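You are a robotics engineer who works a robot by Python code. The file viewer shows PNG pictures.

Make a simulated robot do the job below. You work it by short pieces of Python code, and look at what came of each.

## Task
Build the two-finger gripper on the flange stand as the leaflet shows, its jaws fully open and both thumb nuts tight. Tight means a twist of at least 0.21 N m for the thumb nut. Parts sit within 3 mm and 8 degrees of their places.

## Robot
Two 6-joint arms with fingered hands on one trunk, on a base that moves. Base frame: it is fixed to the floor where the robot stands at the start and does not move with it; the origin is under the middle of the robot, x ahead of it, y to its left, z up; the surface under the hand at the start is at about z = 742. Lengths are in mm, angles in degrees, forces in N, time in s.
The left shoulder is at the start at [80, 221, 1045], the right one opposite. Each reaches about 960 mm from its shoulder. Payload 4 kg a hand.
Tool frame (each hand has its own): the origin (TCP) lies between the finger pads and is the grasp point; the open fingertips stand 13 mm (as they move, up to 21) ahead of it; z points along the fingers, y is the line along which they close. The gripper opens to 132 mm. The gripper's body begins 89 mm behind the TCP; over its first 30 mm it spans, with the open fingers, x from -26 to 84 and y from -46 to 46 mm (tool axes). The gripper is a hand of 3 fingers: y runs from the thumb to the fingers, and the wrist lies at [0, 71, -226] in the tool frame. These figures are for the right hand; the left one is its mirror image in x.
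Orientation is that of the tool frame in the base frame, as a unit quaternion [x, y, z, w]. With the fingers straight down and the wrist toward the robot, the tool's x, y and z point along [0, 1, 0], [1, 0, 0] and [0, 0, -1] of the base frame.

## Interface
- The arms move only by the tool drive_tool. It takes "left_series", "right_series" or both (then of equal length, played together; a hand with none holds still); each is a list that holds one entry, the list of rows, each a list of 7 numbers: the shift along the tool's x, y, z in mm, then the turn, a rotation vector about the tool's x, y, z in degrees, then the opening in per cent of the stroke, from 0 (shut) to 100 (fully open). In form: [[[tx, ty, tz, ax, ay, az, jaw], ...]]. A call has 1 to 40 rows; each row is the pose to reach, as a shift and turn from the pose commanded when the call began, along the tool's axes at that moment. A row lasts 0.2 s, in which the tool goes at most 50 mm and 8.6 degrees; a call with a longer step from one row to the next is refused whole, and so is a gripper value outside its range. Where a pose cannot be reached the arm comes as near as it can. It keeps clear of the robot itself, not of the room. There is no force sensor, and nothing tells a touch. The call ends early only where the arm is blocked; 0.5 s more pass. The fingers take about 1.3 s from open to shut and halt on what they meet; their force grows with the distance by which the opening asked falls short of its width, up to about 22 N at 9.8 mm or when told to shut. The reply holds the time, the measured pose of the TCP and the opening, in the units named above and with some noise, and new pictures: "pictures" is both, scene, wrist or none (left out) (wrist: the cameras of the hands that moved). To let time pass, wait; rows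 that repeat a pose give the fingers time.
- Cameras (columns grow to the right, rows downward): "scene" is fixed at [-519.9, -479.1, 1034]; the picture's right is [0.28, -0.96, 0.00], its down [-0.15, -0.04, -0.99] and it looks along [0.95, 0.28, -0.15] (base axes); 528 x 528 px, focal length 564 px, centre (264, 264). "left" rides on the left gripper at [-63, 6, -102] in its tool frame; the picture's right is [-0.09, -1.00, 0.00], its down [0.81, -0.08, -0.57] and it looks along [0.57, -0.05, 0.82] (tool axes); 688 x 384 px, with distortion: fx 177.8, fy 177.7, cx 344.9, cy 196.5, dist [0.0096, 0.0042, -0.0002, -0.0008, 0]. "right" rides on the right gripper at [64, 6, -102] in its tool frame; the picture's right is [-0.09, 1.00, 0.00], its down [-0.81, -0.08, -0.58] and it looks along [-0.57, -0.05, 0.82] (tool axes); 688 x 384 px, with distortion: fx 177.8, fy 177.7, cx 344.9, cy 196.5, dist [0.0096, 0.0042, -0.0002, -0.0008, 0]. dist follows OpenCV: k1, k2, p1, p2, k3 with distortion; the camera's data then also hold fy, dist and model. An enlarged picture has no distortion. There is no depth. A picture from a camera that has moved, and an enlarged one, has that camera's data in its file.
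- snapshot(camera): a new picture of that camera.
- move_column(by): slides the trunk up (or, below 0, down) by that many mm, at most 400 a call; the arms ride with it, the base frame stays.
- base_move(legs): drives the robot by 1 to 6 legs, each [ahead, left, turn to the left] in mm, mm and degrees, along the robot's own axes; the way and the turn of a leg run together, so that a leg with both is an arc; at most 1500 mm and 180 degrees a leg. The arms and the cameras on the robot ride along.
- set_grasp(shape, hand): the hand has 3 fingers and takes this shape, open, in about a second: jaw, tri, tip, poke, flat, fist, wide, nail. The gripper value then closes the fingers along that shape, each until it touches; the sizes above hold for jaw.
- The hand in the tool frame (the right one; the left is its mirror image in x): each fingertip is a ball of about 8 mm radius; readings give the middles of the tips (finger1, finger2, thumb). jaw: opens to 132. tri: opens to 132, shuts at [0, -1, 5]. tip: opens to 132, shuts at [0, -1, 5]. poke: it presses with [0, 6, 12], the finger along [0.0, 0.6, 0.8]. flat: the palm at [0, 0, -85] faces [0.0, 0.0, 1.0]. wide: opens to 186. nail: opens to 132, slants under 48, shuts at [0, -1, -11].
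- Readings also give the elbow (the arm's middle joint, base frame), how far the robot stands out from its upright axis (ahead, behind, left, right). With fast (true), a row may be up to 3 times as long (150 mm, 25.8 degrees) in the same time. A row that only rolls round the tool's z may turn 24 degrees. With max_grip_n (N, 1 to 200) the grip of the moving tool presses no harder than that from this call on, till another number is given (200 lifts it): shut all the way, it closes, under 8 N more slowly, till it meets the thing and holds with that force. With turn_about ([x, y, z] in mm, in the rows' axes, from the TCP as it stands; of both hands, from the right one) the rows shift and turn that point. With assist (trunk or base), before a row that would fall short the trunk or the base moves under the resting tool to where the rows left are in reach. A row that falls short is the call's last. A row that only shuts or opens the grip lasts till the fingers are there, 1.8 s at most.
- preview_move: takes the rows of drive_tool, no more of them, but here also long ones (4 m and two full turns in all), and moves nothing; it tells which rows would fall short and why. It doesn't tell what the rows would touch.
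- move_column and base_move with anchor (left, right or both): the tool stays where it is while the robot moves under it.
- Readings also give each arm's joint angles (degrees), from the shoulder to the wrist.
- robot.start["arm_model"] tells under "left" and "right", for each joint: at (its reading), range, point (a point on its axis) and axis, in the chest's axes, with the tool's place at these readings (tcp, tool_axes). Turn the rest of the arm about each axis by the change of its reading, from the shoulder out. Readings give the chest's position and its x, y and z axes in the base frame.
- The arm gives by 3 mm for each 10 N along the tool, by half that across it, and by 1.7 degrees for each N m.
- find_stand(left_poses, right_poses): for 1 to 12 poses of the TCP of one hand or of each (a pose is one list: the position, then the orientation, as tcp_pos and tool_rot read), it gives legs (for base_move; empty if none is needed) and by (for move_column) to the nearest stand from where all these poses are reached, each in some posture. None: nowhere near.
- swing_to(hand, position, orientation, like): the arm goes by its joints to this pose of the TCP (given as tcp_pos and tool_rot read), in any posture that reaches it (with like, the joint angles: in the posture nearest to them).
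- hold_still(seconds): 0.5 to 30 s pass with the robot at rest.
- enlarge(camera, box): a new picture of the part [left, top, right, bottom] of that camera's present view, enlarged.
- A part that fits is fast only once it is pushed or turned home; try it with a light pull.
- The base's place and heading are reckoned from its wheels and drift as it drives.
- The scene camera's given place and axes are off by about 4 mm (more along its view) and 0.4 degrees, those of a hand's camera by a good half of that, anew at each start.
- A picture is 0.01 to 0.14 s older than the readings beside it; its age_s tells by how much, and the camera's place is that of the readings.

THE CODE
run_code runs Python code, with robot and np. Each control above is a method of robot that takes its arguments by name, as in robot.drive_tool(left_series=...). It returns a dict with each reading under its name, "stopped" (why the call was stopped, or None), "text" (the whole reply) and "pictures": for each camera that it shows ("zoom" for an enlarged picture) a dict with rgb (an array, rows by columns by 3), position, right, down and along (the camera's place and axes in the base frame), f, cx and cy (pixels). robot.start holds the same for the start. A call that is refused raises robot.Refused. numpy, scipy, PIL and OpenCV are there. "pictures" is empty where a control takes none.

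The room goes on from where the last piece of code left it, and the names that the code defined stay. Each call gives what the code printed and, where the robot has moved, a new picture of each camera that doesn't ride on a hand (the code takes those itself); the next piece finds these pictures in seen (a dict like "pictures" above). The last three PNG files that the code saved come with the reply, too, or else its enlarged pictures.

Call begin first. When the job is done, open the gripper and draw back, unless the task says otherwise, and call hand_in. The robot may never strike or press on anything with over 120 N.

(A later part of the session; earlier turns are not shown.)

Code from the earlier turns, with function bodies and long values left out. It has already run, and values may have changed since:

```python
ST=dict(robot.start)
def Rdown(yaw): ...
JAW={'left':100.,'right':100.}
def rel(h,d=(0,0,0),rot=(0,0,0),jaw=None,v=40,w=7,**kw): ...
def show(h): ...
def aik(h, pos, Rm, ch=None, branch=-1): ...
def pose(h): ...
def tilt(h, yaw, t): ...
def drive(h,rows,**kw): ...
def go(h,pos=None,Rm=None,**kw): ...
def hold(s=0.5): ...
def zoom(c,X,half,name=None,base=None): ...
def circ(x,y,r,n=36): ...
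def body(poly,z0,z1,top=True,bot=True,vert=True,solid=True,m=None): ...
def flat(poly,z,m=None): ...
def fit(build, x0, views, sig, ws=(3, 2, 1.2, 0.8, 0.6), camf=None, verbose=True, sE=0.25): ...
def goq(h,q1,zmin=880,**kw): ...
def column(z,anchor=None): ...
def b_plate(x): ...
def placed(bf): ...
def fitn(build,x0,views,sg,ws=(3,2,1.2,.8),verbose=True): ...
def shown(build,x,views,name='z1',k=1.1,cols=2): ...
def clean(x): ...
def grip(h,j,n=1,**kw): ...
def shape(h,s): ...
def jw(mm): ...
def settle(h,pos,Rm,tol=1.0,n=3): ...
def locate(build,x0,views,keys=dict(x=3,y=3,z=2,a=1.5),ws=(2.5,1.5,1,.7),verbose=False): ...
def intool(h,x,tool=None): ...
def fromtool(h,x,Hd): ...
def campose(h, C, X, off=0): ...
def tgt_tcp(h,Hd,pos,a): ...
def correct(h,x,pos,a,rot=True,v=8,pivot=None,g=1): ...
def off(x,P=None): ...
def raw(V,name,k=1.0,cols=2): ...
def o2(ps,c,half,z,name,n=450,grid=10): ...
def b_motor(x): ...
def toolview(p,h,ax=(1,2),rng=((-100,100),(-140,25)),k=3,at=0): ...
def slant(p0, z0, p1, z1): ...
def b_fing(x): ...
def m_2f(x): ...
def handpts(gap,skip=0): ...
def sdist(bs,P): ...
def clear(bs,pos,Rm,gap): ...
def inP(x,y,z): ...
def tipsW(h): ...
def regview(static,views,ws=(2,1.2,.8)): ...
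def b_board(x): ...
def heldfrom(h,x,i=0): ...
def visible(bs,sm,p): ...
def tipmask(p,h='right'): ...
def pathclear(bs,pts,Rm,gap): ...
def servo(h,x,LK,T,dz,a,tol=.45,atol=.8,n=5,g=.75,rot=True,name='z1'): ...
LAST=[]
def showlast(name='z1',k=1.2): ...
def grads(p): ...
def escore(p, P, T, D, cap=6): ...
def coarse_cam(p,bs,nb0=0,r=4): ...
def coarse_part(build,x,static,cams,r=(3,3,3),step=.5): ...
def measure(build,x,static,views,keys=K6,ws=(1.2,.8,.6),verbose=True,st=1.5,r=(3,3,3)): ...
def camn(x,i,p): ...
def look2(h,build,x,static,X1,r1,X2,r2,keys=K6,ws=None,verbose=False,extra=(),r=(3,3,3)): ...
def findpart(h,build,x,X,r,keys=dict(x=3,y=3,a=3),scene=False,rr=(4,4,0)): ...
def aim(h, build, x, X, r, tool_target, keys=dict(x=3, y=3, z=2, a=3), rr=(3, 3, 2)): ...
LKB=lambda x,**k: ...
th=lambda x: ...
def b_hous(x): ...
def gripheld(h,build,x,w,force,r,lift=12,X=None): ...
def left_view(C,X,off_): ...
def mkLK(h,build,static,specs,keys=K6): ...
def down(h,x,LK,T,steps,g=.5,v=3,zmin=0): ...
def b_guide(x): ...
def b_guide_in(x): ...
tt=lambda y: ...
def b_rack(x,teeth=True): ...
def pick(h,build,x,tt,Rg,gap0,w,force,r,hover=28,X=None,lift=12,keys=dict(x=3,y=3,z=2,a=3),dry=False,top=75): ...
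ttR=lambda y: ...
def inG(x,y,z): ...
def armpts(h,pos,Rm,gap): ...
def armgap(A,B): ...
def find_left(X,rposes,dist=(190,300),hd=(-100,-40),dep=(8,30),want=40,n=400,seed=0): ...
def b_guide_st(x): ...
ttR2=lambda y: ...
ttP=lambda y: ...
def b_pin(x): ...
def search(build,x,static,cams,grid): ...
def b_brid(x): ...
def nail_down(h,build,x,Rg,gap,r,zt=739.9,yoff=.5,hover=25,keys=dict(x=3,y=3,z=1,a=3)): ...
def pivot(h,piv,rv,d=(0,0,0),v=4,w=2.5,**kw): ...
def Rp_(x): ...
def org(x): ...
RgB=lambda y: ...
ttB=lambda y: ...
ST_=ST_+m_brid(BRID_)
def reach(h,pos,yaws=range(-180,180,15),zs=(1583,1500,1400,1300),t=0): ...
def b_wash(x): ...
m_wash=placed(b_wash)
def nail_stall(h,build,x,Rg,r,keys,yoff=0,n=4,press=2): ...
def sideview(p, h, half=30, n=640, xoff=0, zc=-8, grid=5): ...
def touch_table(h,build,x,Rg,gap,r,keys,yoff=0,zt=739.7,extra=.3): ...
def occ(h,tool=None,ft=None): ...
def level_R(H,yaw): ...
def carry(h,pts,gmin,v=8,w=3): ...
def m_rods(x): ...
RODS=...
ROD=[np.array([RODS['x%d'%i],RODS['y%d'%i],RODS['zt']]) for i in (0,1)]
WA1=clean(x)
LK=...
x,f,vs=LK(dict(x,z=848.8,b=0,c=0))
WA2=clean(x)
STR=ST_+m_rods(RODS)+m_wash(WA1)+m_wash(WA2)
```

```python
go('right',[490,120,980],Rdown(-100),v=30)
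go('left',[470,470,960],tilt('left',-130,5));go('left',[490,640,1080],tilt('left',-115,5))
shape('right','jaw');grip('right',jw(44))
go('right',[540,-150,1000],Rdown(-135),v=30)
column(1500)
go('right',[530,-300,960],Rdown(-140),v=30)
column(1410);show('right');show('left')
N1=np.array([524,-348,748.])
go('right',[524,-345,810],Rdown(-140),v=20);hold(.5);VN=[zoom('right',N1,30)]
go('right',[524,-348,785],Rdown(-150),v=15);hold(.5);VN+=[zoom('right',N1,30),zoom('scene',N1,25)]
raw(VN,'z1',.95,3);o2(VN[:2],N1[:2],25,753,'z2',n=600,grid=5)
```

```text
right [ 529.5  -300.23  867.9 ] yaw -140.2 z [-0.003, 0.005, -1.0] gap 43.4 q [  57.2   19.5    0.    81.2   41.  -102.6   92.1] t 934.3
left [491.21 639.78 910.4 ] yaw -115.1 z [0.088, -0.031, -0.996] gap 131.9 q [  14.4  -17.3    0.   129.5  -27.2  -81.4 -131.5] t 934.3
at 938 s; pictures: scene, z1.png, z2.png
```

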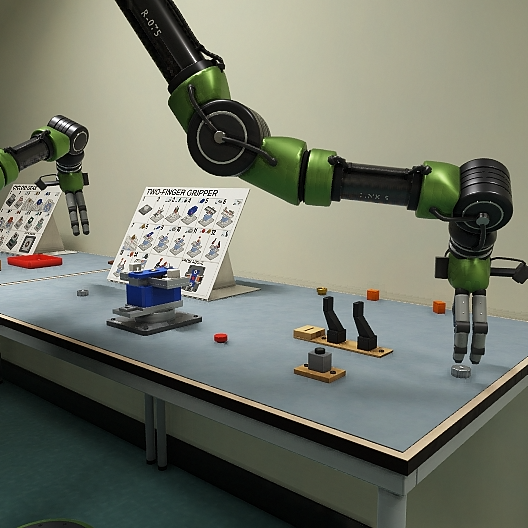

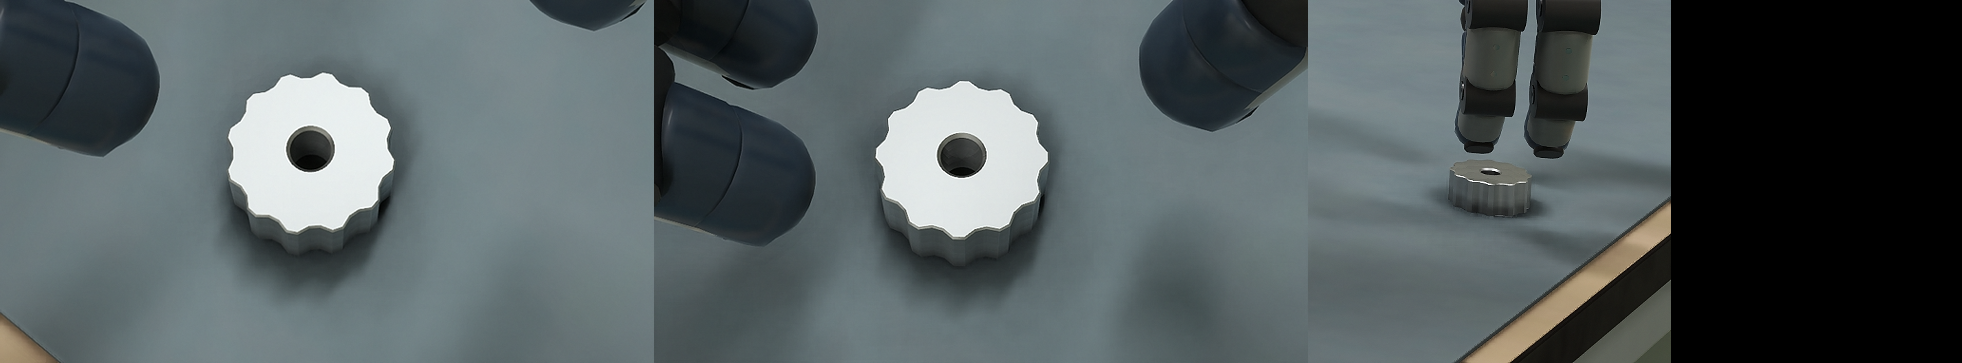

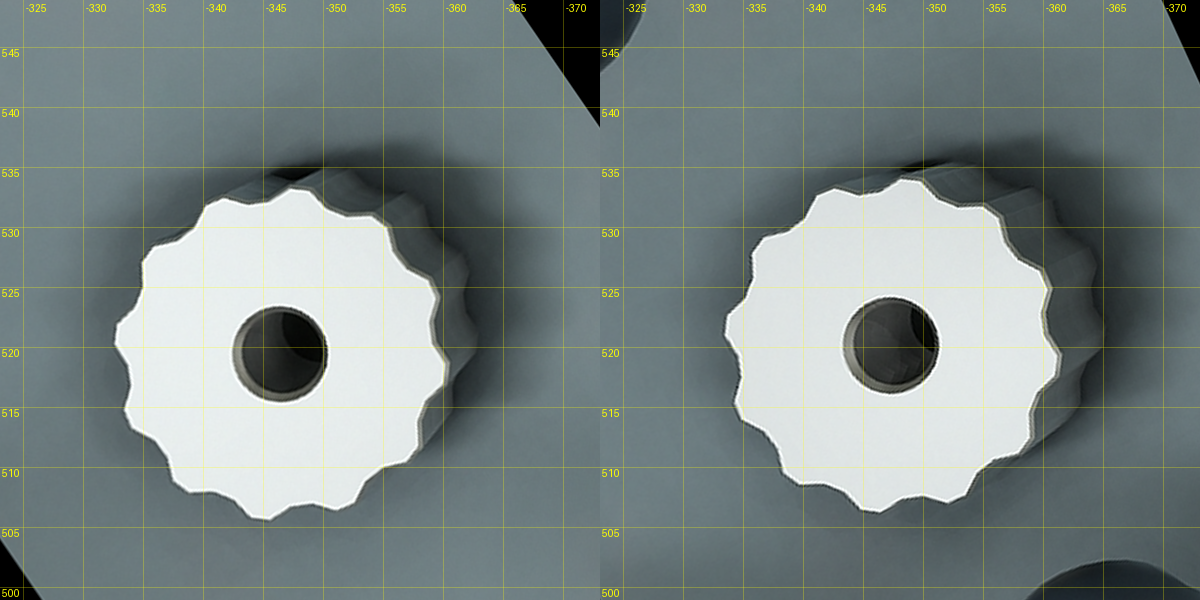

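```python
def star(r1,r0):
    A=[];
    for k in range(12):
        for da,r in ((-3.2,r1),(3.2,r1),(10.5,r0+.12),(19.5,r0+.12)):
            a=np.radians(30*k+da);A.append([r*np.cos(a),r*np.sin(a)])
    return np.array(A)
def b_nut(x):
    return [body(circ(0,0,x['r0']-.1,24),0,x['h']-.05,top=False,bot=False,vert=False),
            body(star(x['r1']+.35,x['r0']+.35),0.2,x['h'],top=False,bot=True,vert=False,solid=False,m=2),
            flat(star(x['r1'],x['r0']),x['h'],m=2),flat(circ(0,0,x['ri'],24),x['h'])]
m_nut=placed(b_nut)
for v in VN: v.pop('occ',None)
XN=fitn(m_nut,dict(x=519.8,y=-346.8,z=741.5,a=-6.2,h=11.5,r1=13.8,r0=12.5,ri=4),VN,dict(x=2,y=2,z=.7,a=2,h=1.5,r1=.4,r0=.4,ri=.3),ws=(1.5,1,.7,.5));NUT=clean(XN);shown(m_nut,XN,VN,'z1',1.3)
```

```text
fit {'x': (519.91, 0.45), 'y': (-346.95, 0.49), 'z': (741.48, 0.63), 'a': (-6.86, 0.56), 'h': (11.86, 0.2), 'r1': (13.83, 0.11), 'r0': (12.64, 0.11), 'ri': (3.98, 0.11)} n [160, 161, 154] med [0.02, 0.04, 0.12]
at 938 s; pictures: z1.png
```

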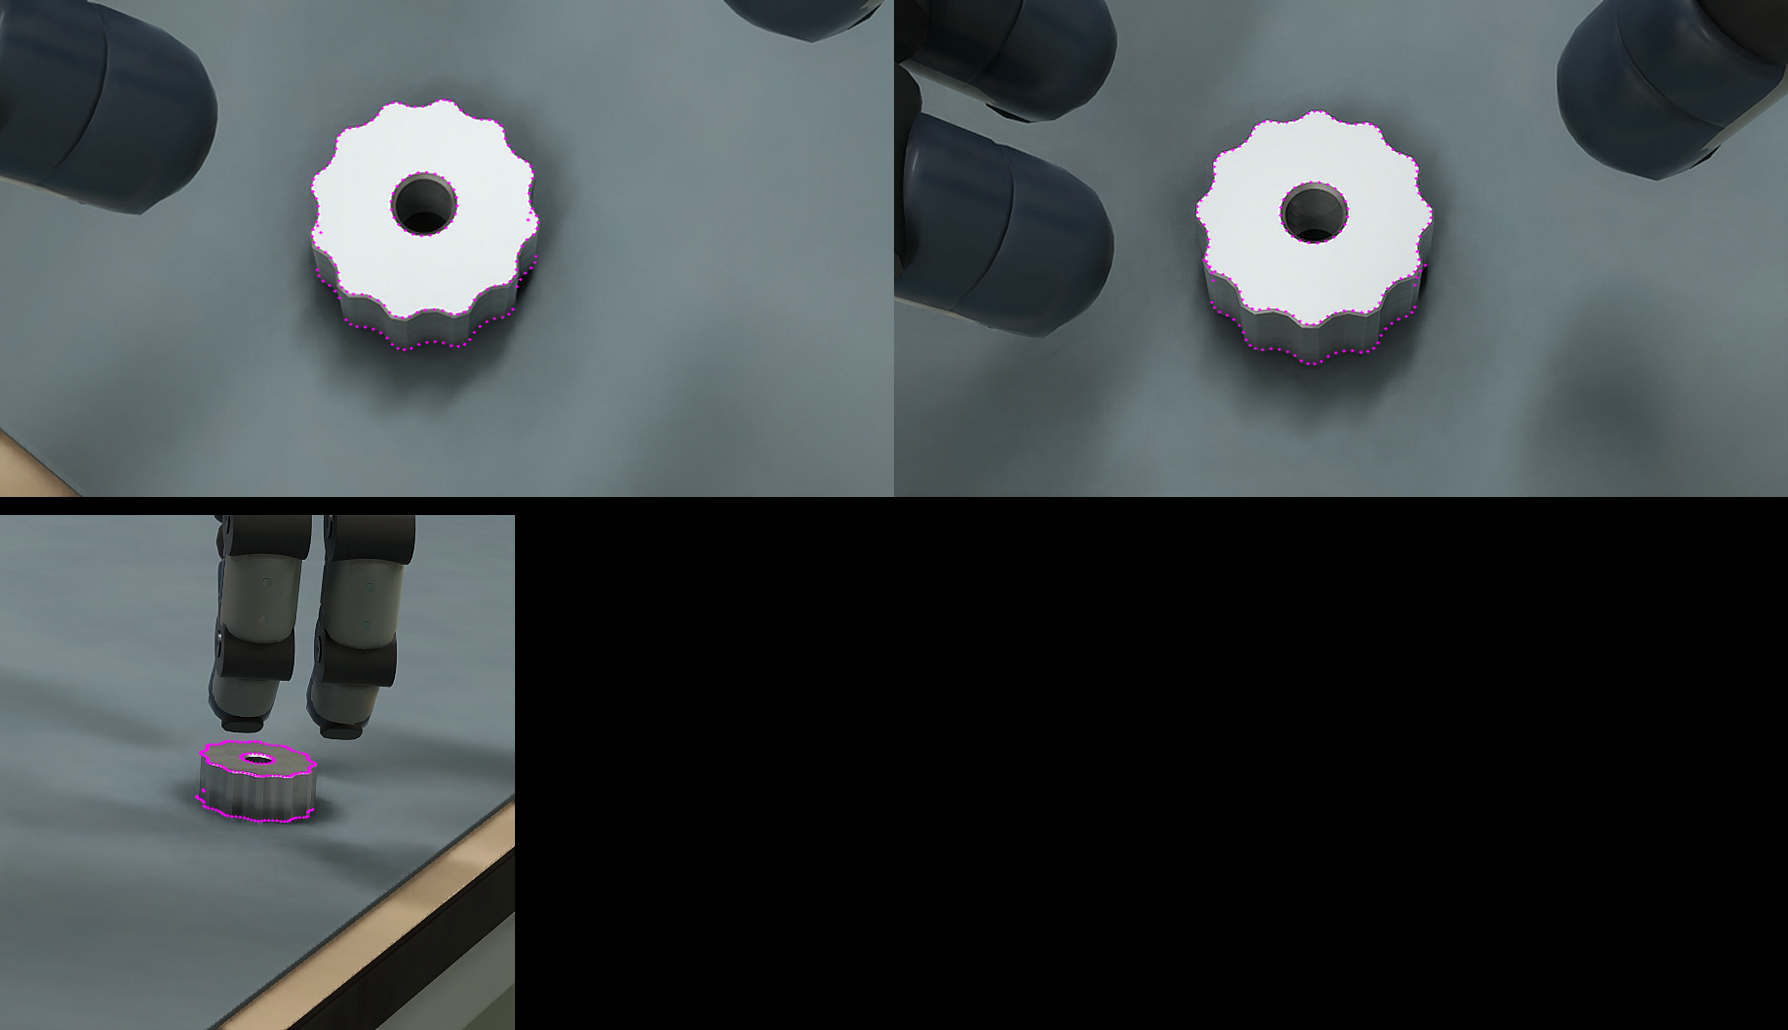

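```python
Rg=Rdown(-150)
def touch2(h,build,x,Rg,gap,r,yoff,zt,hover=16):
    X=np.array([x['x'],x['y'],748]);tt=lambda y: np.array([y['x'],y['y'],zt])+Rg[:,1]*yoff;K=dict(x=3,y=3,a=2)
    grip(h,jw(gap),2)
    y=findpart(h,build,dict(x,z=741.5),X,r,K,rr=(5,5,0))
    go(h,tt(y)+[0,0,hover],Rg,v=8);y,d=aim(h,build,y,X,r,tt,K,(4,4,0));rel(h,d*[.8,.8,1]+[0,0,3.5],v=4)
    zs=[]
    for i in range(3):
        y,d=aim(h,build,y,X,r,tt,K,(3,3,0));zs.append(d[2])
        if np.hypot(d[0],d[1])<.9: break
        rel(h,d*[.6,.6,0],v=3)
    rel(h,[0,0,np.mean(zs)+1.4],v=2);grip(h,jw(gap));t0=np.array(ST[h+'_fingertips']);zz=[]
    for i in range(7):
        rel(h,[0,0,-.7],v=2);t1=np.array(ST[h+'_fingertips']);zz.append(pose(h)[0][2]);print(pose(h)[0],t1[2])
        if np.abs(t1-t0).max()>.05 or pose(h)[0][2]<zt-1.2 or (i>=3 and zz[-4]-zz[-1]<.7): break
    y,d=aim(h,build,y,X,r,tt,dict(K,z=2),(3,3,1));print(d,intool(h,y)[0])
    return y
xn=touch2('right',m_nut,NUT,Rg,38,30,-1.8,756)
raw([zoom('right',org(xn)+[0,0,8],30),zoom('scene',org(xn)+[0,0,8],25)],'z1',1.2)
```

```text
fit {'x': (520.23, 0.1), 'y': (-347.35, 0.09), 'a': (-6.99, 0.77)} n [162] med [0.04]
fit {'x': (521.13, 0.1), 'y': (-346.59, 0.1), 'a': (-6.95, 0.78)} n [162] med [0.06]
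fit {'x': (519.47, 0.11), 'y': (-345.36, 0.1), 'a': (-7.16, 0.86)} n [162] med [0.08]
fit {'x': (520.14, 0.1), 'y': (-346.71, 0.1), 'a': (-7.22, 0.85)} n [162] med [0.08]
[ 521.64 -346.41  758.  ] [  0.9 -27.4   4.6]
[ 520.32 -344.92  756.8 ] [  0.9 -27.4   4.6]
[ 520.08 -345.14  756.7 ] [  0.9 -28.6   3.9]
fit {'x': (521.27, 0.17), 'y': (-346.12, 0.3), 'a': (-7.02, 0.78), 'z': (740.98, 0.59)} n [162] med [0.03]
[ 2.74 -0.08 -0.7 ] [ 1.44 -0.49 15.72]
at 944 s; pictures: scene, z1.png
```

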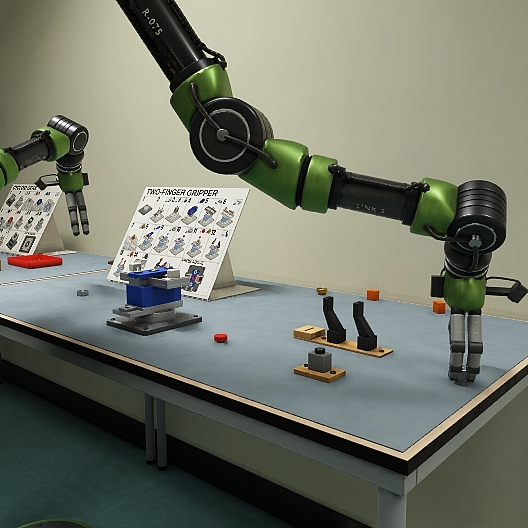

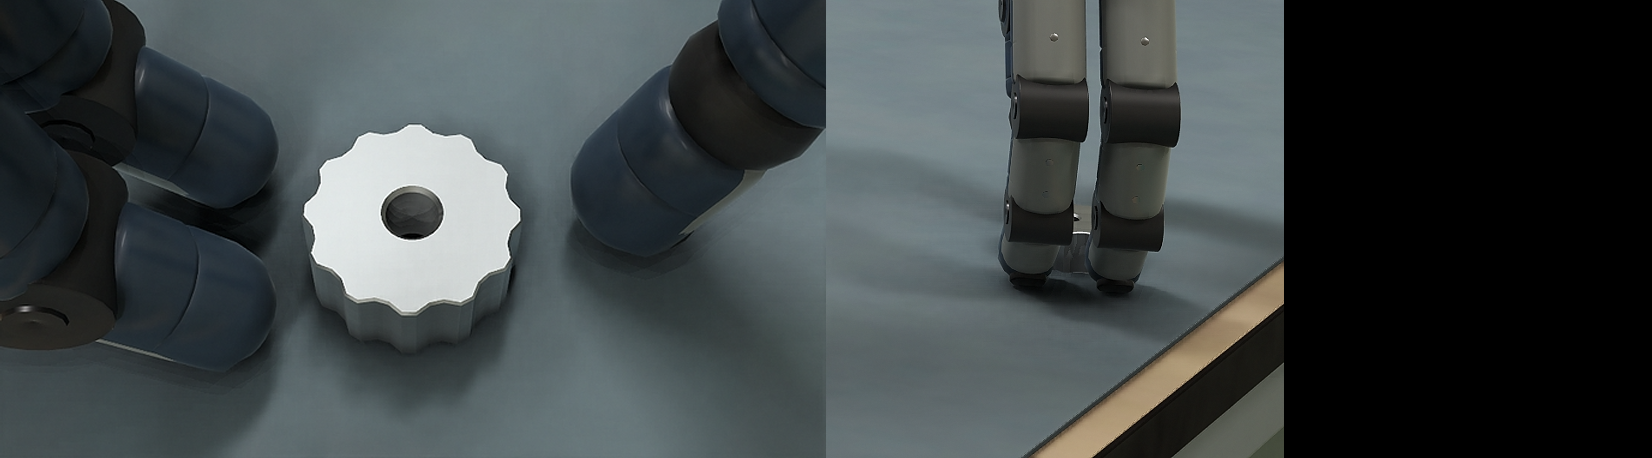

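```python
rel('right',[1,0,-.7],v=2)
grip('right',0,1,max_grip_n=6);print(ST['right_finger_gap'],ST['right_fingertips'],pose('right')[0])
rel('right',[0,0,9],v=8);hold(1);print(ST['right_finger_gap'],ST['right_fingertips'],pose('right')[0])
KN=dict(x=2,y=2,z=2,a=3,b=4,c=4)
vs=[tipmask(zoom('right',org(xn)+[0,0,16],30)),tipmask(zoom('scene',org(xn)+[0,0,16],25))]
y=coarse_part(m_nut,dict(xn,z=748.5,b=0,c=0),[],vs[:1],(2.5,2.5,2.5));y=fitn(m_nut,y,vs[:1],KN,ws=(1.5,1,.7,.5));shown(m_nut,y,vs[:1],'z1',1.2);Hn=intool('right',y);print(Hn[0],Hn[1][:,2]);raw(vs,'z2',1.2)
```

```text
22.8 [[12.1, 19.9, 4.5], [-11.9, 17.0, 5.1], [0.6, -19.2, 3.0]] [ 520.53 -345.15  756.4 ]
22.5 [[12.5, 19.4, 4.8], [-11.9, 17.0, 5.1], [0.6, -19.2, 3.0]] [ 522.87 -344.98  766.3 ]
fit {'x': (521.3, 0.63), 'y': (-345.66, 0.7), 'z': (751.32, 0.84), 'a': (-6.66, 1.0), 'b': (0.39, 1.19), 'c': (1.43, 1.3)} n [131] med [0.02]
[-0.19  1.7  14.98] [ 0.02  0.01 -1.  ]
at 948 s; pictures: scene, z1.png, z2.png
```

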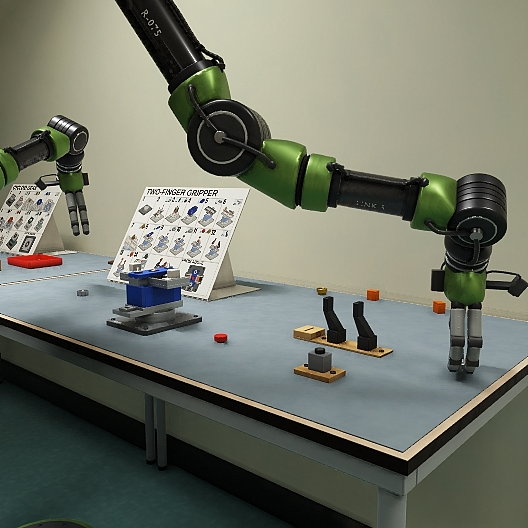

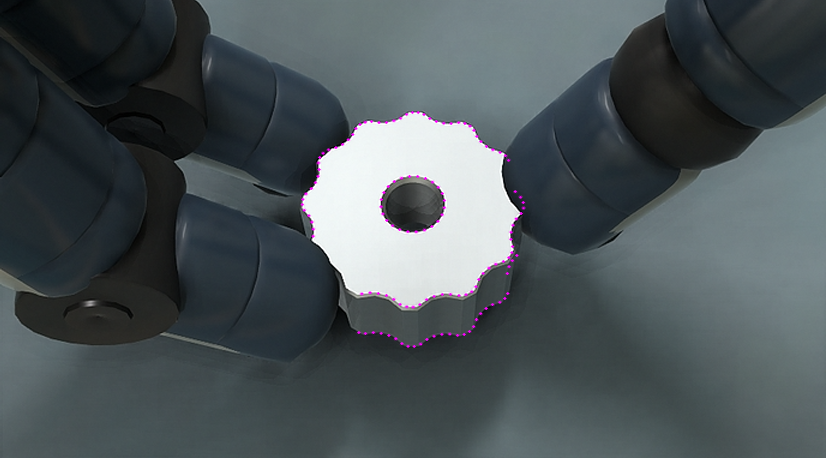

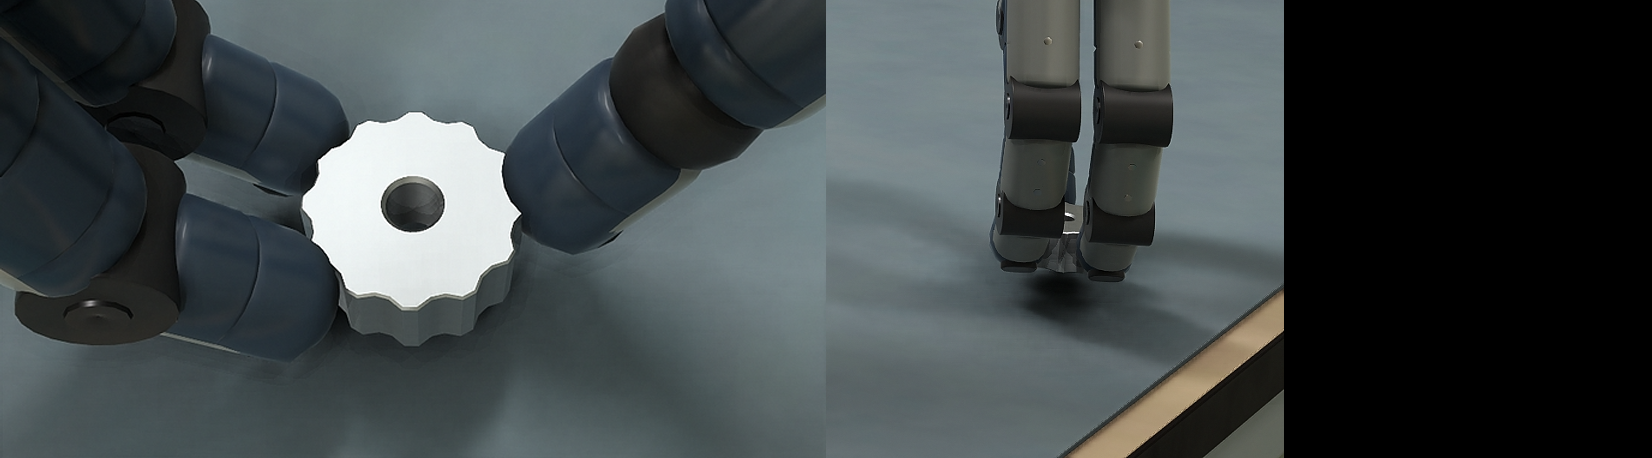

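```python
def incheck(h,build,x,H,r=30,keys=KN,dz=8):
    y=fromtool(h,x,H);v=tipmask(zoom(h,org(y)+[0,0,dz],r))
    y=coarse_part(build,y,[],[v],(2,2,2));y=fit(build,y,[v],keys,ws=(1.5,1,.7,.5),verbose=False);LAST[:]=[build,y,[v]];H2=intool(h,y);print('in hand',H2[0],H2[1][:,2],ST[h+'_fingertips']);return y,H2
xn=clean(y)
xn,Hn=incheck('right',m_nut,xn,Hn)
carry('right',[([580,-310,770],Rdown(-145))],19);xn,Hn=incheck('right',m_nut,xn,Hn)
carry('right',[([635,-240,772],Rdown(-135))],19);xn,Hn=incheck('right',m_nut,xn,Hn);showlast()
```

```text
in hand [-0.2   1.71 14.94] [ 0.03  0.01 -1.  ] [[12.5, 19.4, 4.8], [-11.9, 17.0, 5.1], [0.6, -19.2, 3.0]]
at [ 580 -310  770] gap 21.8
in hand [ 1.81  0.48 15.02] [-0.02  0.02 -1.  ] [[12.5, 19.4, 4.8], [-12.6, 16.7, 5.8], [0.6, -19.2, 3.0]]
at [ 635 -240  772] gap 22.0
in hand [ 0.62  1.25 14.88] [ 0. -0. -1.] [[12.5, 19.4, 4.8], [-11.8, 15.7, 4.9], [-0.9, -19.0, 3.9]]
at 953 s; pictures: scene, z1.png
```

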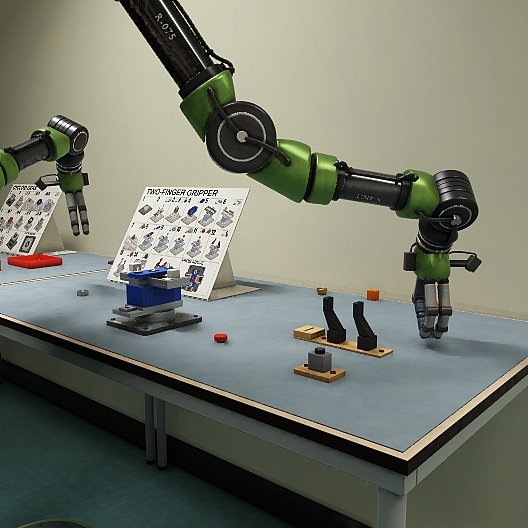

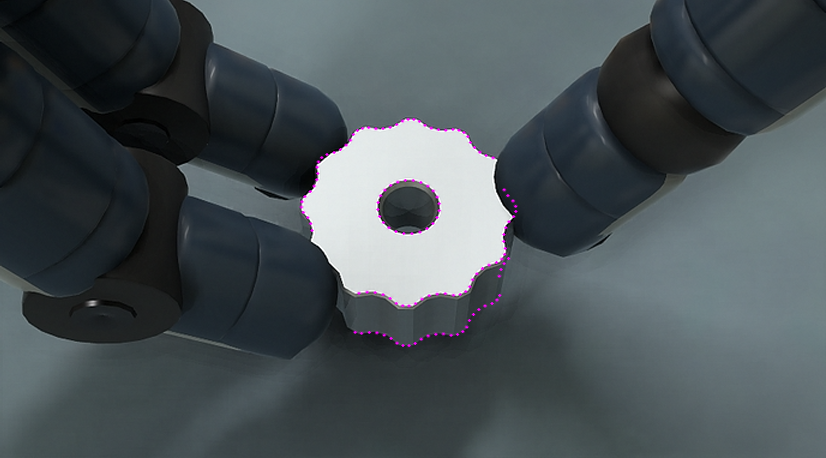

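```python
carry('right',[([635,-20,772],Rdown(-110)),([560,120,772],Rdown(-80))],18,v=12)
xn,Hn=incheck('right',m_nut,xn,Hn)
column(1500);carry('right',[([550,130,820],Rdown(-70))],18);column(1583)
xn,Hn=incheck('right',m_nut,xn,Hn)
Rn=Rdown(-35)
carry('right',[(ROD[1]+[0,0,32],Rn)],18,v=10)
left_view([330,455,920],ROD[1]+[-10,0,0],-8)
LK=mkLK('right',m_nut,STR,[('right',ROD[1]+[-3,0,8],36),('scene',ROD[1]+[-10,0,3],35),('left',ROD[1]+[-10,0,3],35)],keys=KN)
x,f,vs=LK(fromtool('right',xn,Hn),verbose=True);print(off(x,ROD[1]),intool('right',x)[0]);showlast(k=1.35)
```

```text
at [635 -20 772] gap 20.8
at [560 120 772] gap 20.8
in hand [ 1.68 -2.   15.6 ] [-0.02 -0.   -1.  ] [[12.5, 19.4, 4.8], [-12.6, 17.3, 5.0], [-0.9, -19.0, 3.9]]
at [550 130 820] gap 20.8
in hand [ 1.79 -0.39 15.17] [-0.02  0.01 -1.  ] [[12.5, 19.4, 4.8], [-12.6, 17.3, 5.0], [-0.9, -19.0, 3.9]]
at [456. 243. 892.] gap 21.1
left [386.4  359.71 870.  ] yaw -151.3 z [0.26, -0.478, -0.839] gap 131.9 q [-50.2 -33.6   0.   96.4 -59.2 -39.4 -49.3] t 973.3
fit {'x': (456.34, 0.17), 'y': (243.9, 0.17), 'z': (877.15, 0.08), 'a': (108.33, 0.92), 'b': (-1.79, 0.46), 'c': (-0.11, 0.47)} n [658, 1184, 927] med [0.07, 0.11, 0.12]
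  cam shifts [array([ 0.78, -0.33, -1.06]), array([ 0.05,  0.43, -0.3 ]), array([-0.03,  1.1 , -1.78])]
(array([ 0.73,  1.05, 17.54]), array([108.33,  -1.79,  -0.11])) [ 1.51 -0.19 16.06]
at 973 s; pictures: scene, z1.png
```

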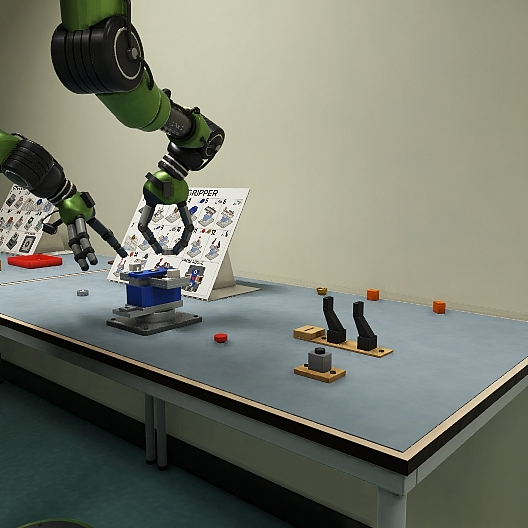

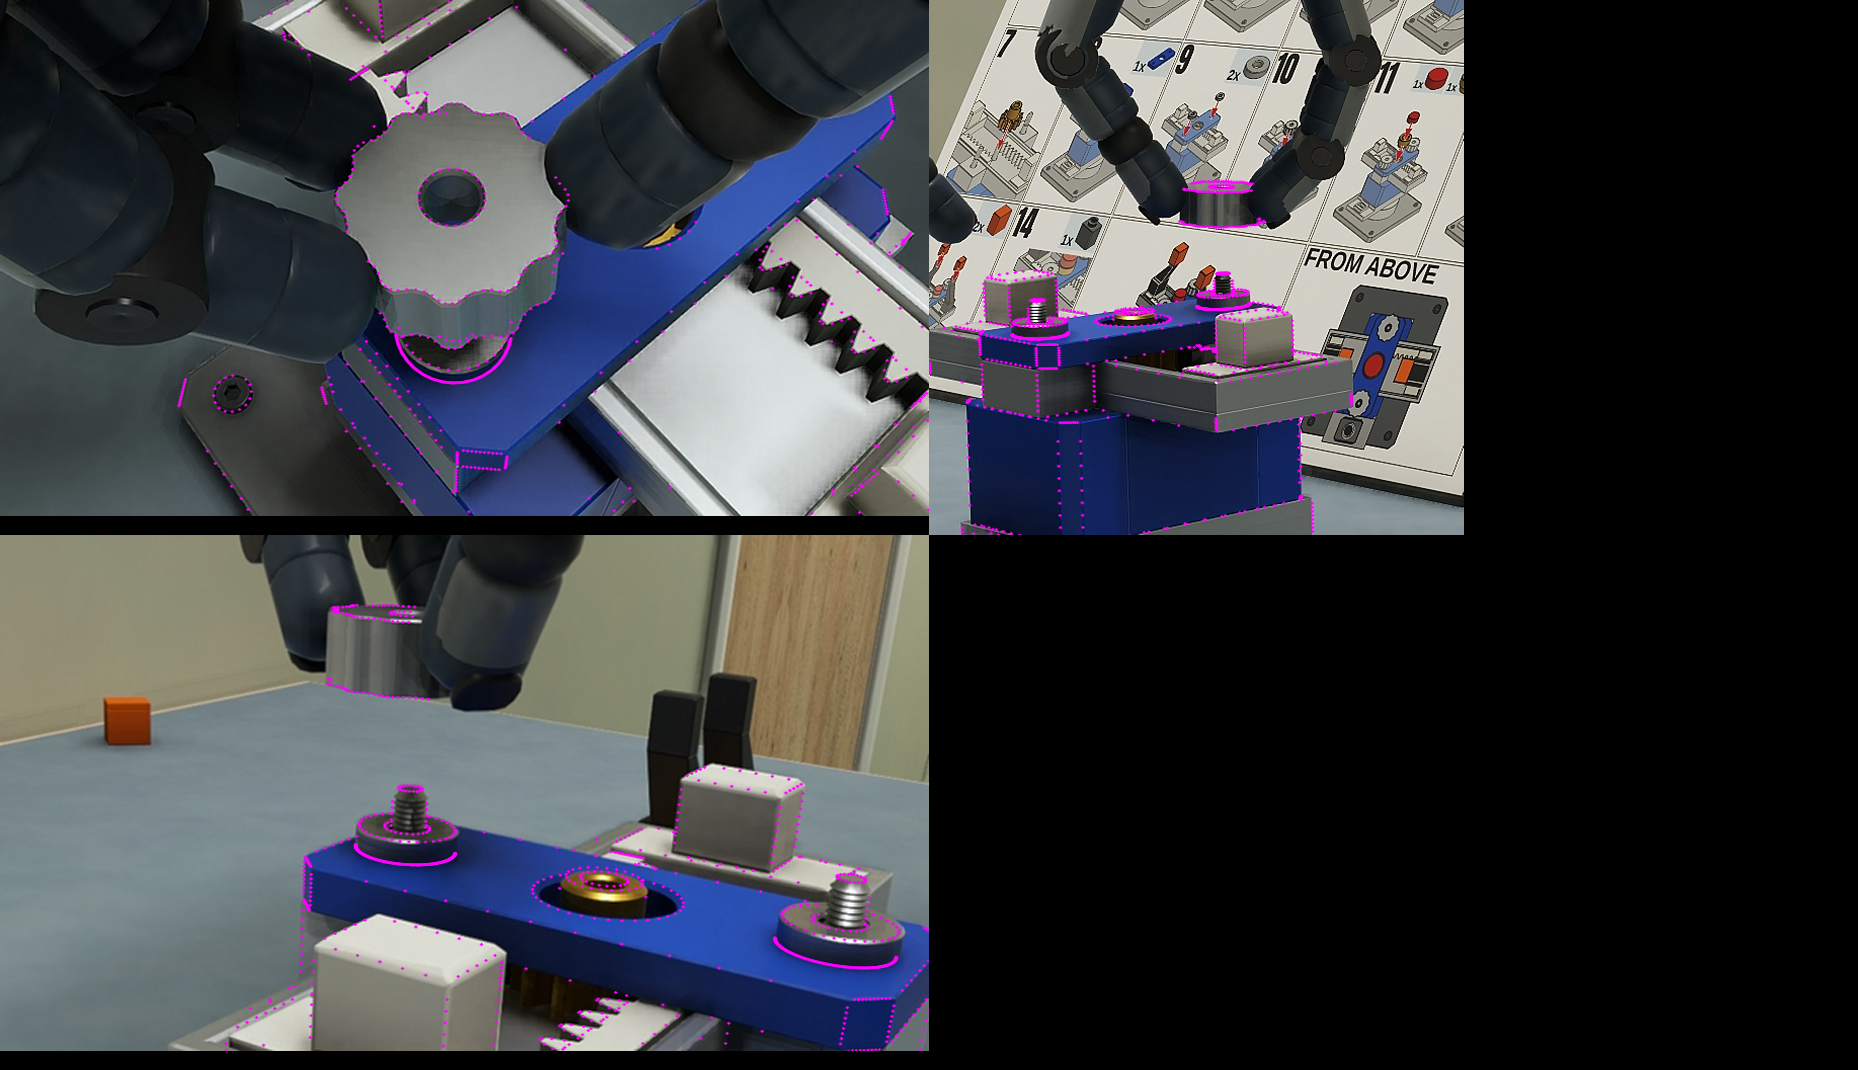

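```python
x=servo('right',clean(x),LK,ROD[1],3,x['a'],tol=.35,atol=1.3,rot=True)
x=down('right',x,LK,ROD[1],[2,2,1.5,1.5],zmin=-7);showlast(k=1.35);print(ST['right_fingertips'])
```

```text
servo [1.14 1.55 3.23] [108.26  -0.57   0.29]
servo [ 0.86 -0.35  3.27] [108.24   0.02  -0.36]
servo [-0.48 -0.55  3.28] [108.29  -0.01  -0.48]
servo [-0.84 -0.54  3.39] [108.31   0.    -0.5 ]
servo [ 0.14 -0.85  3.  ] [108.21  -0.11  -0.21]
down 2 [ 0.4  -0.4   0.39] [108.32  -0.01  -0.56] tcp [454.32 242.   875.9 ] gap 21.5
down 2 [ 0.36 -0.6  -0.84] [108.36   0.13  -0.27] tcp [453.98 241.3  874.3 ] gap 21.5
down 1.5 [-0.21 -0.1  -2.16] [108.24   0.56   0.16] tcp [454.35 241.69 872.8 ] gap 21.5
down 1.5 [-0.52 -0.15 -3.21] [108.27   0.14  -0.37] tcp [454.97 241.53 871.6 ] gap 21.5
[[12.5, 19.4, 4.8], [-12.6, 17.3, 5.0], [-0.6, -19.0, 3.3]]
at 979 s; pictures: scene, z1.png
```

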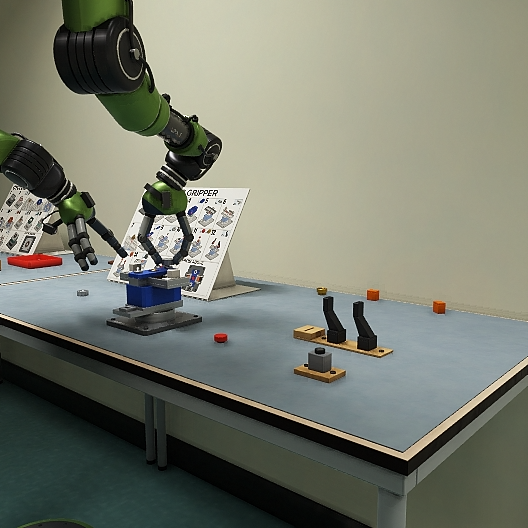

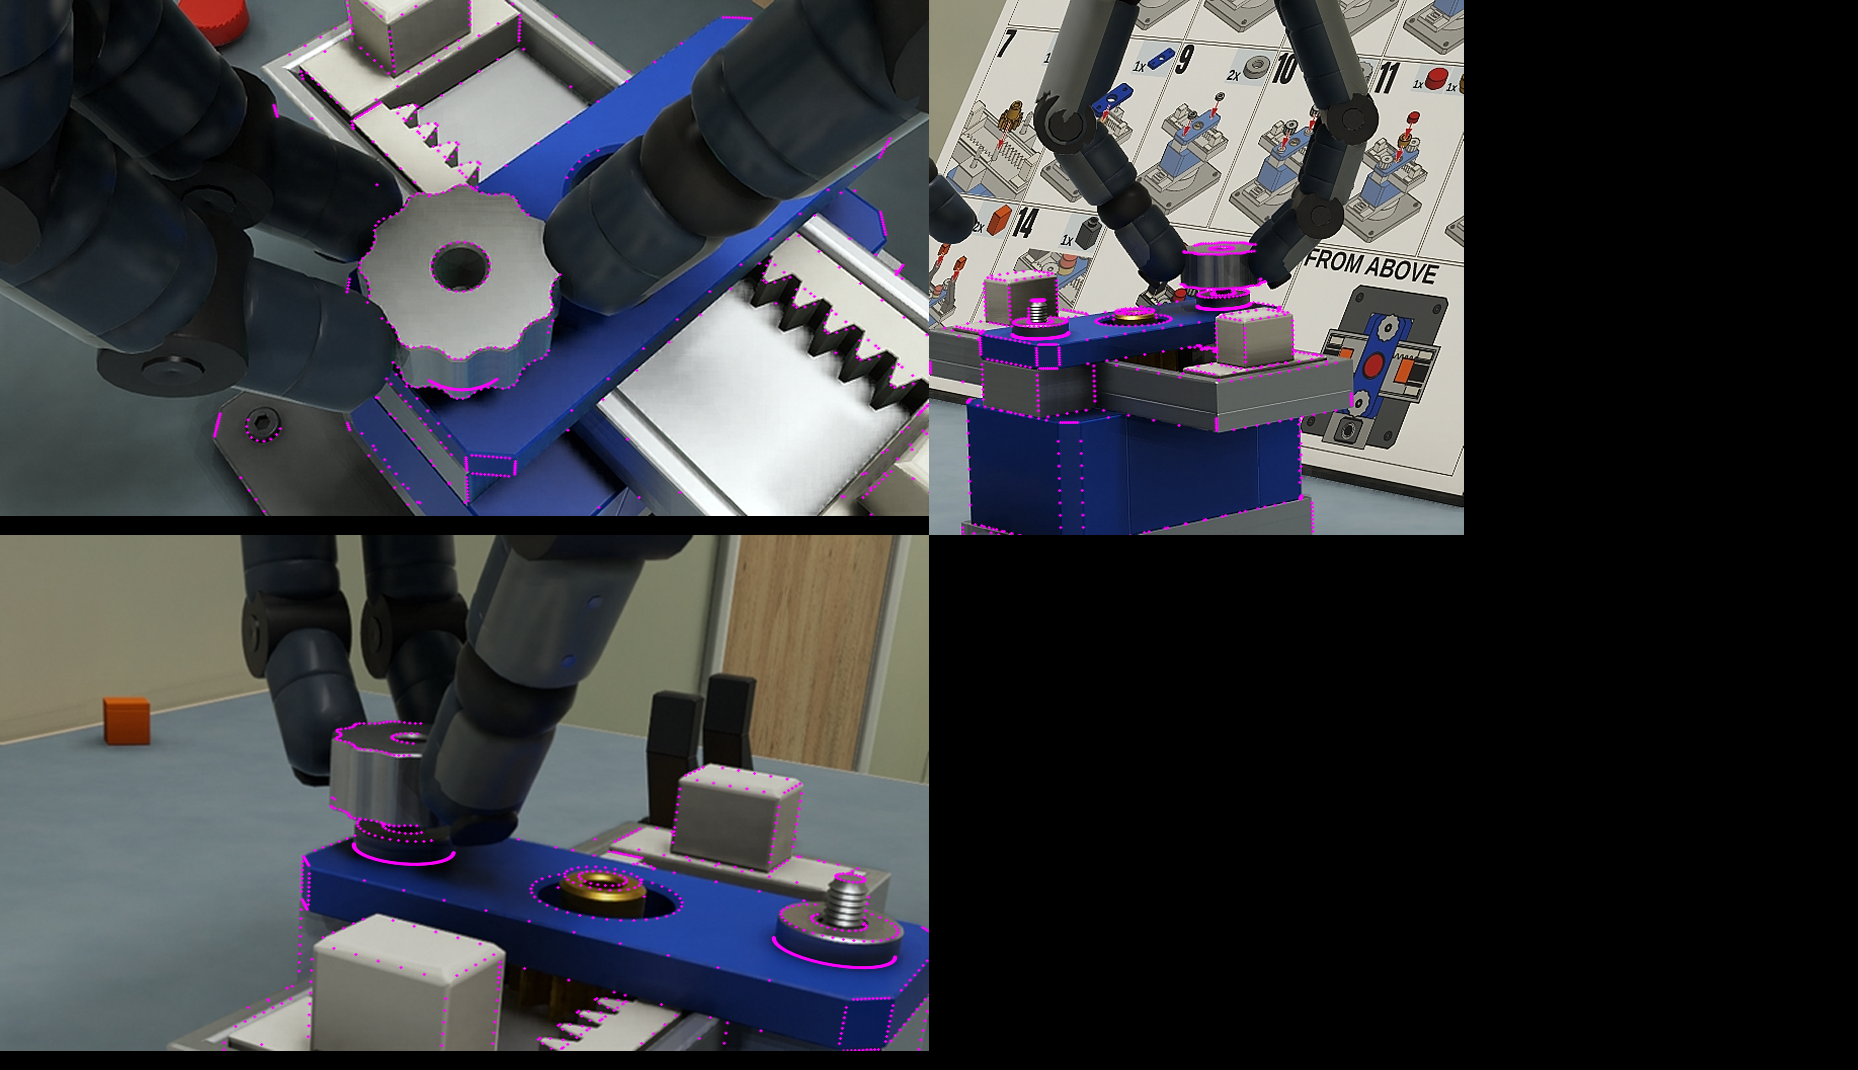

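```python
x=down('right',x,LK,ROD[1],[1.2,1.2,1.2],zmin=-7);showlast(k=1.35);print(ST['right_fingertips'],intool('right',x)[0])
```

```text
down 1.2 [-0.5  -0.15 -3.22] [108.33   0.12  -0.37] tcp [454.84 241.58 871.3 ] gap 21.5
down 1.2 [-0.39 -0.11 -3.23] [108.31   0.07  -0.42] tcp [453.92 241.93 871.6 ] gap 21.6
down 1.2 [-0.45 -0.1  -3.22] [108.32   0.04  -0.35] tcp [455.1  242.46 869.9 ] gap 22.3
[[11.3, 17.9, 4.6], [-12.0, 16.1, 5.6], [0.0, -19.2, 2.7]] [ 0.42 -0.38 13.5 ]
at 981 s; pictures: scene, z1.png
```

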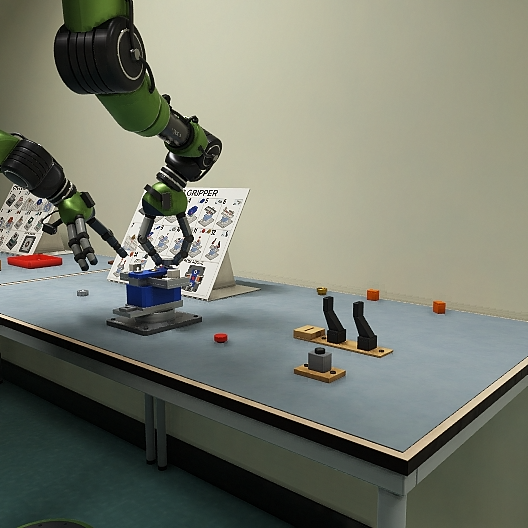

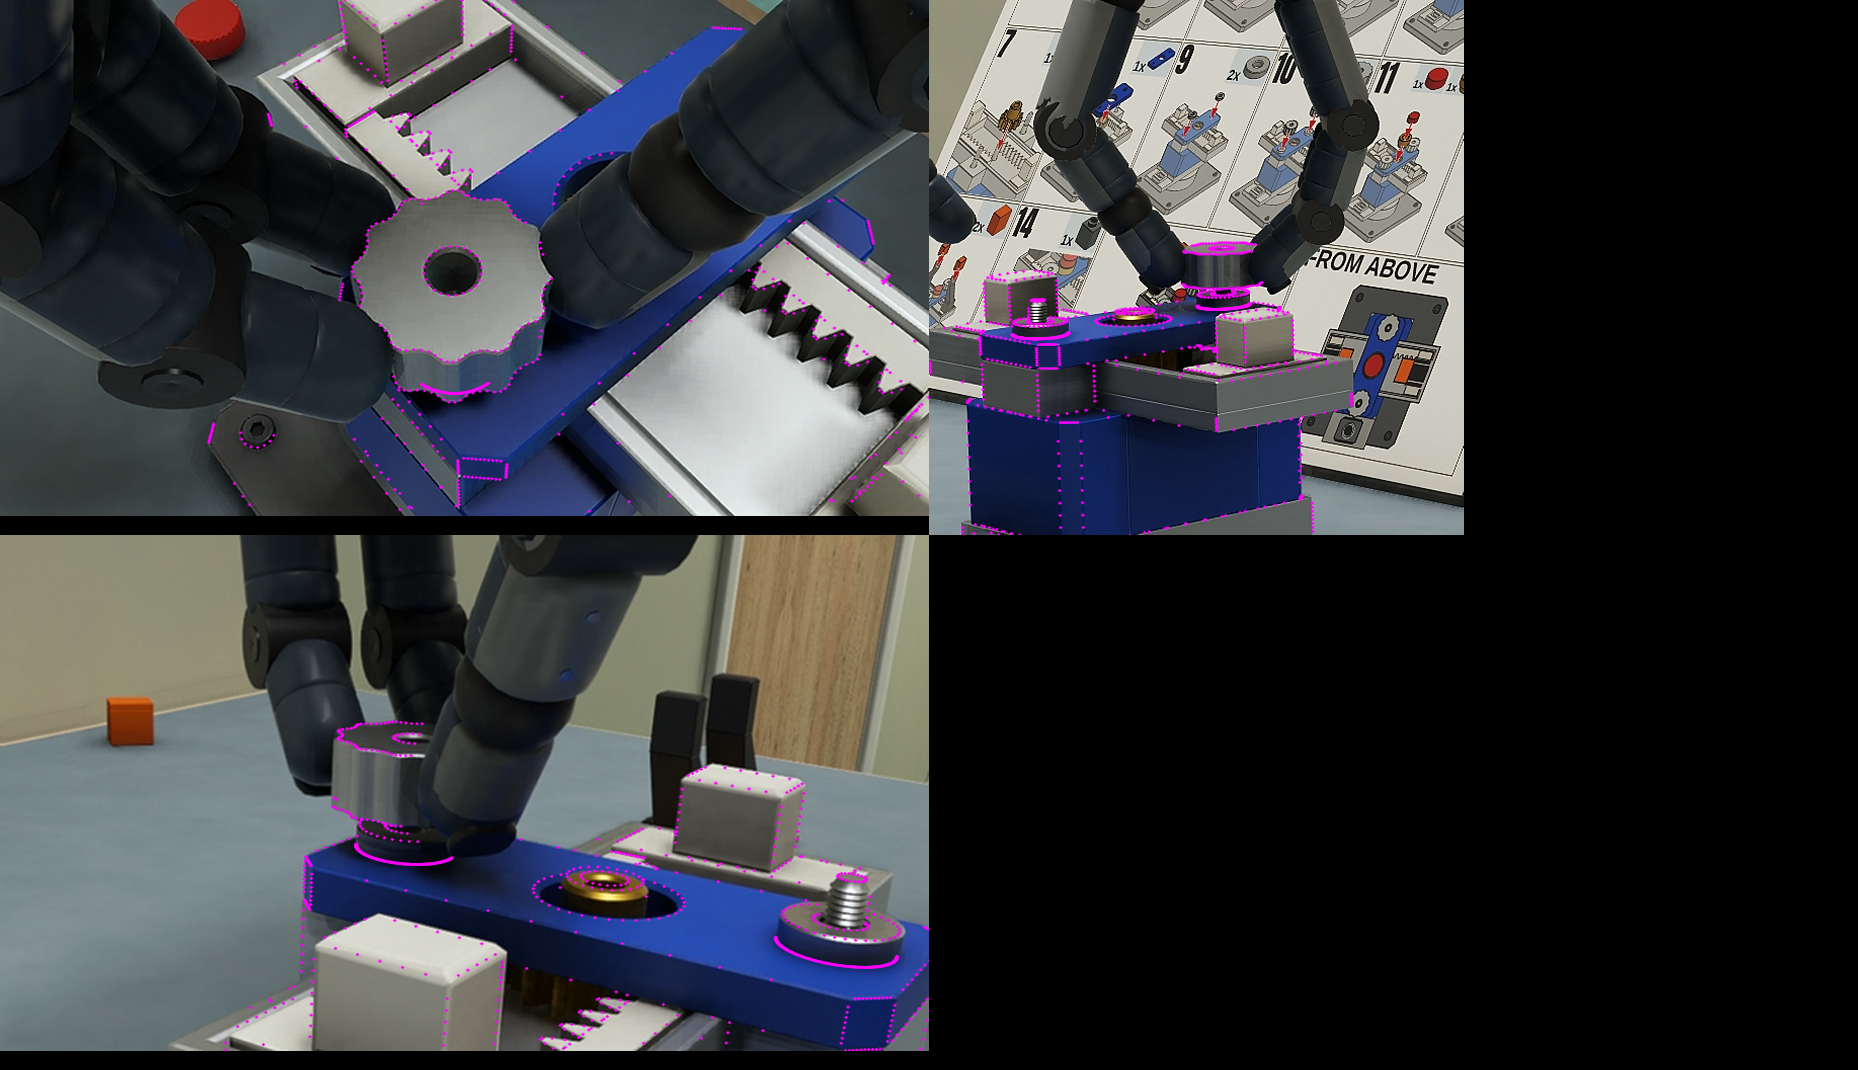

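```python
def spin(h,deg,about,dz=0,w=7.5,jaw=None,**kw):
    # deg>0: clockwise seen from above (tool z down)
    n=int(np.ceil(abs(deg)/w));j=JAW[h] if jaw is None else jaw
    rows=[[0,0,dz*s,0,0,deg*s,j] for s in np.arange(1,n+1)/n]
    return drive(h,rows,turn_about=[float(about[0]),float(about[1]),0.],**kw)
print(pose('right')[1][:,2])
spin('right',45,(0.5,-0.2),dz=.1);show('right')
x,f,vs=LK(dict(x,a=x['a']-45),r=(1,1,1));print(off(x,ROD[1]),intool('right',x)[0],ST['right_fingertips'])
spin('right',45,(0.5,-0.2),dz=.1);show('right')
x,f,vs=LK(dict(x,a=x['a']-45),r=(1,1,1));print(off(x,ROD[1]),intool('right',x)[0],ST['right_fingertips']);showlast(k=1.35)
```

```text
[ 0.01 -0.02 -1.  ]
right [453.98 243.5  869.6 ] yaw -79.9 z [0.007, -0.017, -1.0] gap 22.0 q [-20.6 -11.8   0.   89.   40.1 -73.   90.1] t 982.5
(array([-0.74,  0.34, -3.28]), array([65.14, -0.2 , -0.6 ])) [ 0.76  0.23 13.28] [[11.3, 17.9, 4.6], [-11.6, 17.0, 5.6], [0.0, -19.2, 2.7]]
right [455.11 243.67 868.3 ] yaw -124.8 z [0.007, -0.015, -1.0] gap 22.2 q [-27.5 -17.9   0.   93.8  24.8 -42.2 139. ] t 984.5
(array([-0.25,  0.45, -3.36]), array([20.8 , -0.73, -0.65])) [ 0.26  0.07 12.05] [[11.3, 17.9, 4.6], [-11.9, 15.8, 5.1], [0.3, -19.4, 4.2]]
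at 984 s; pictures: scene, z1.png
```

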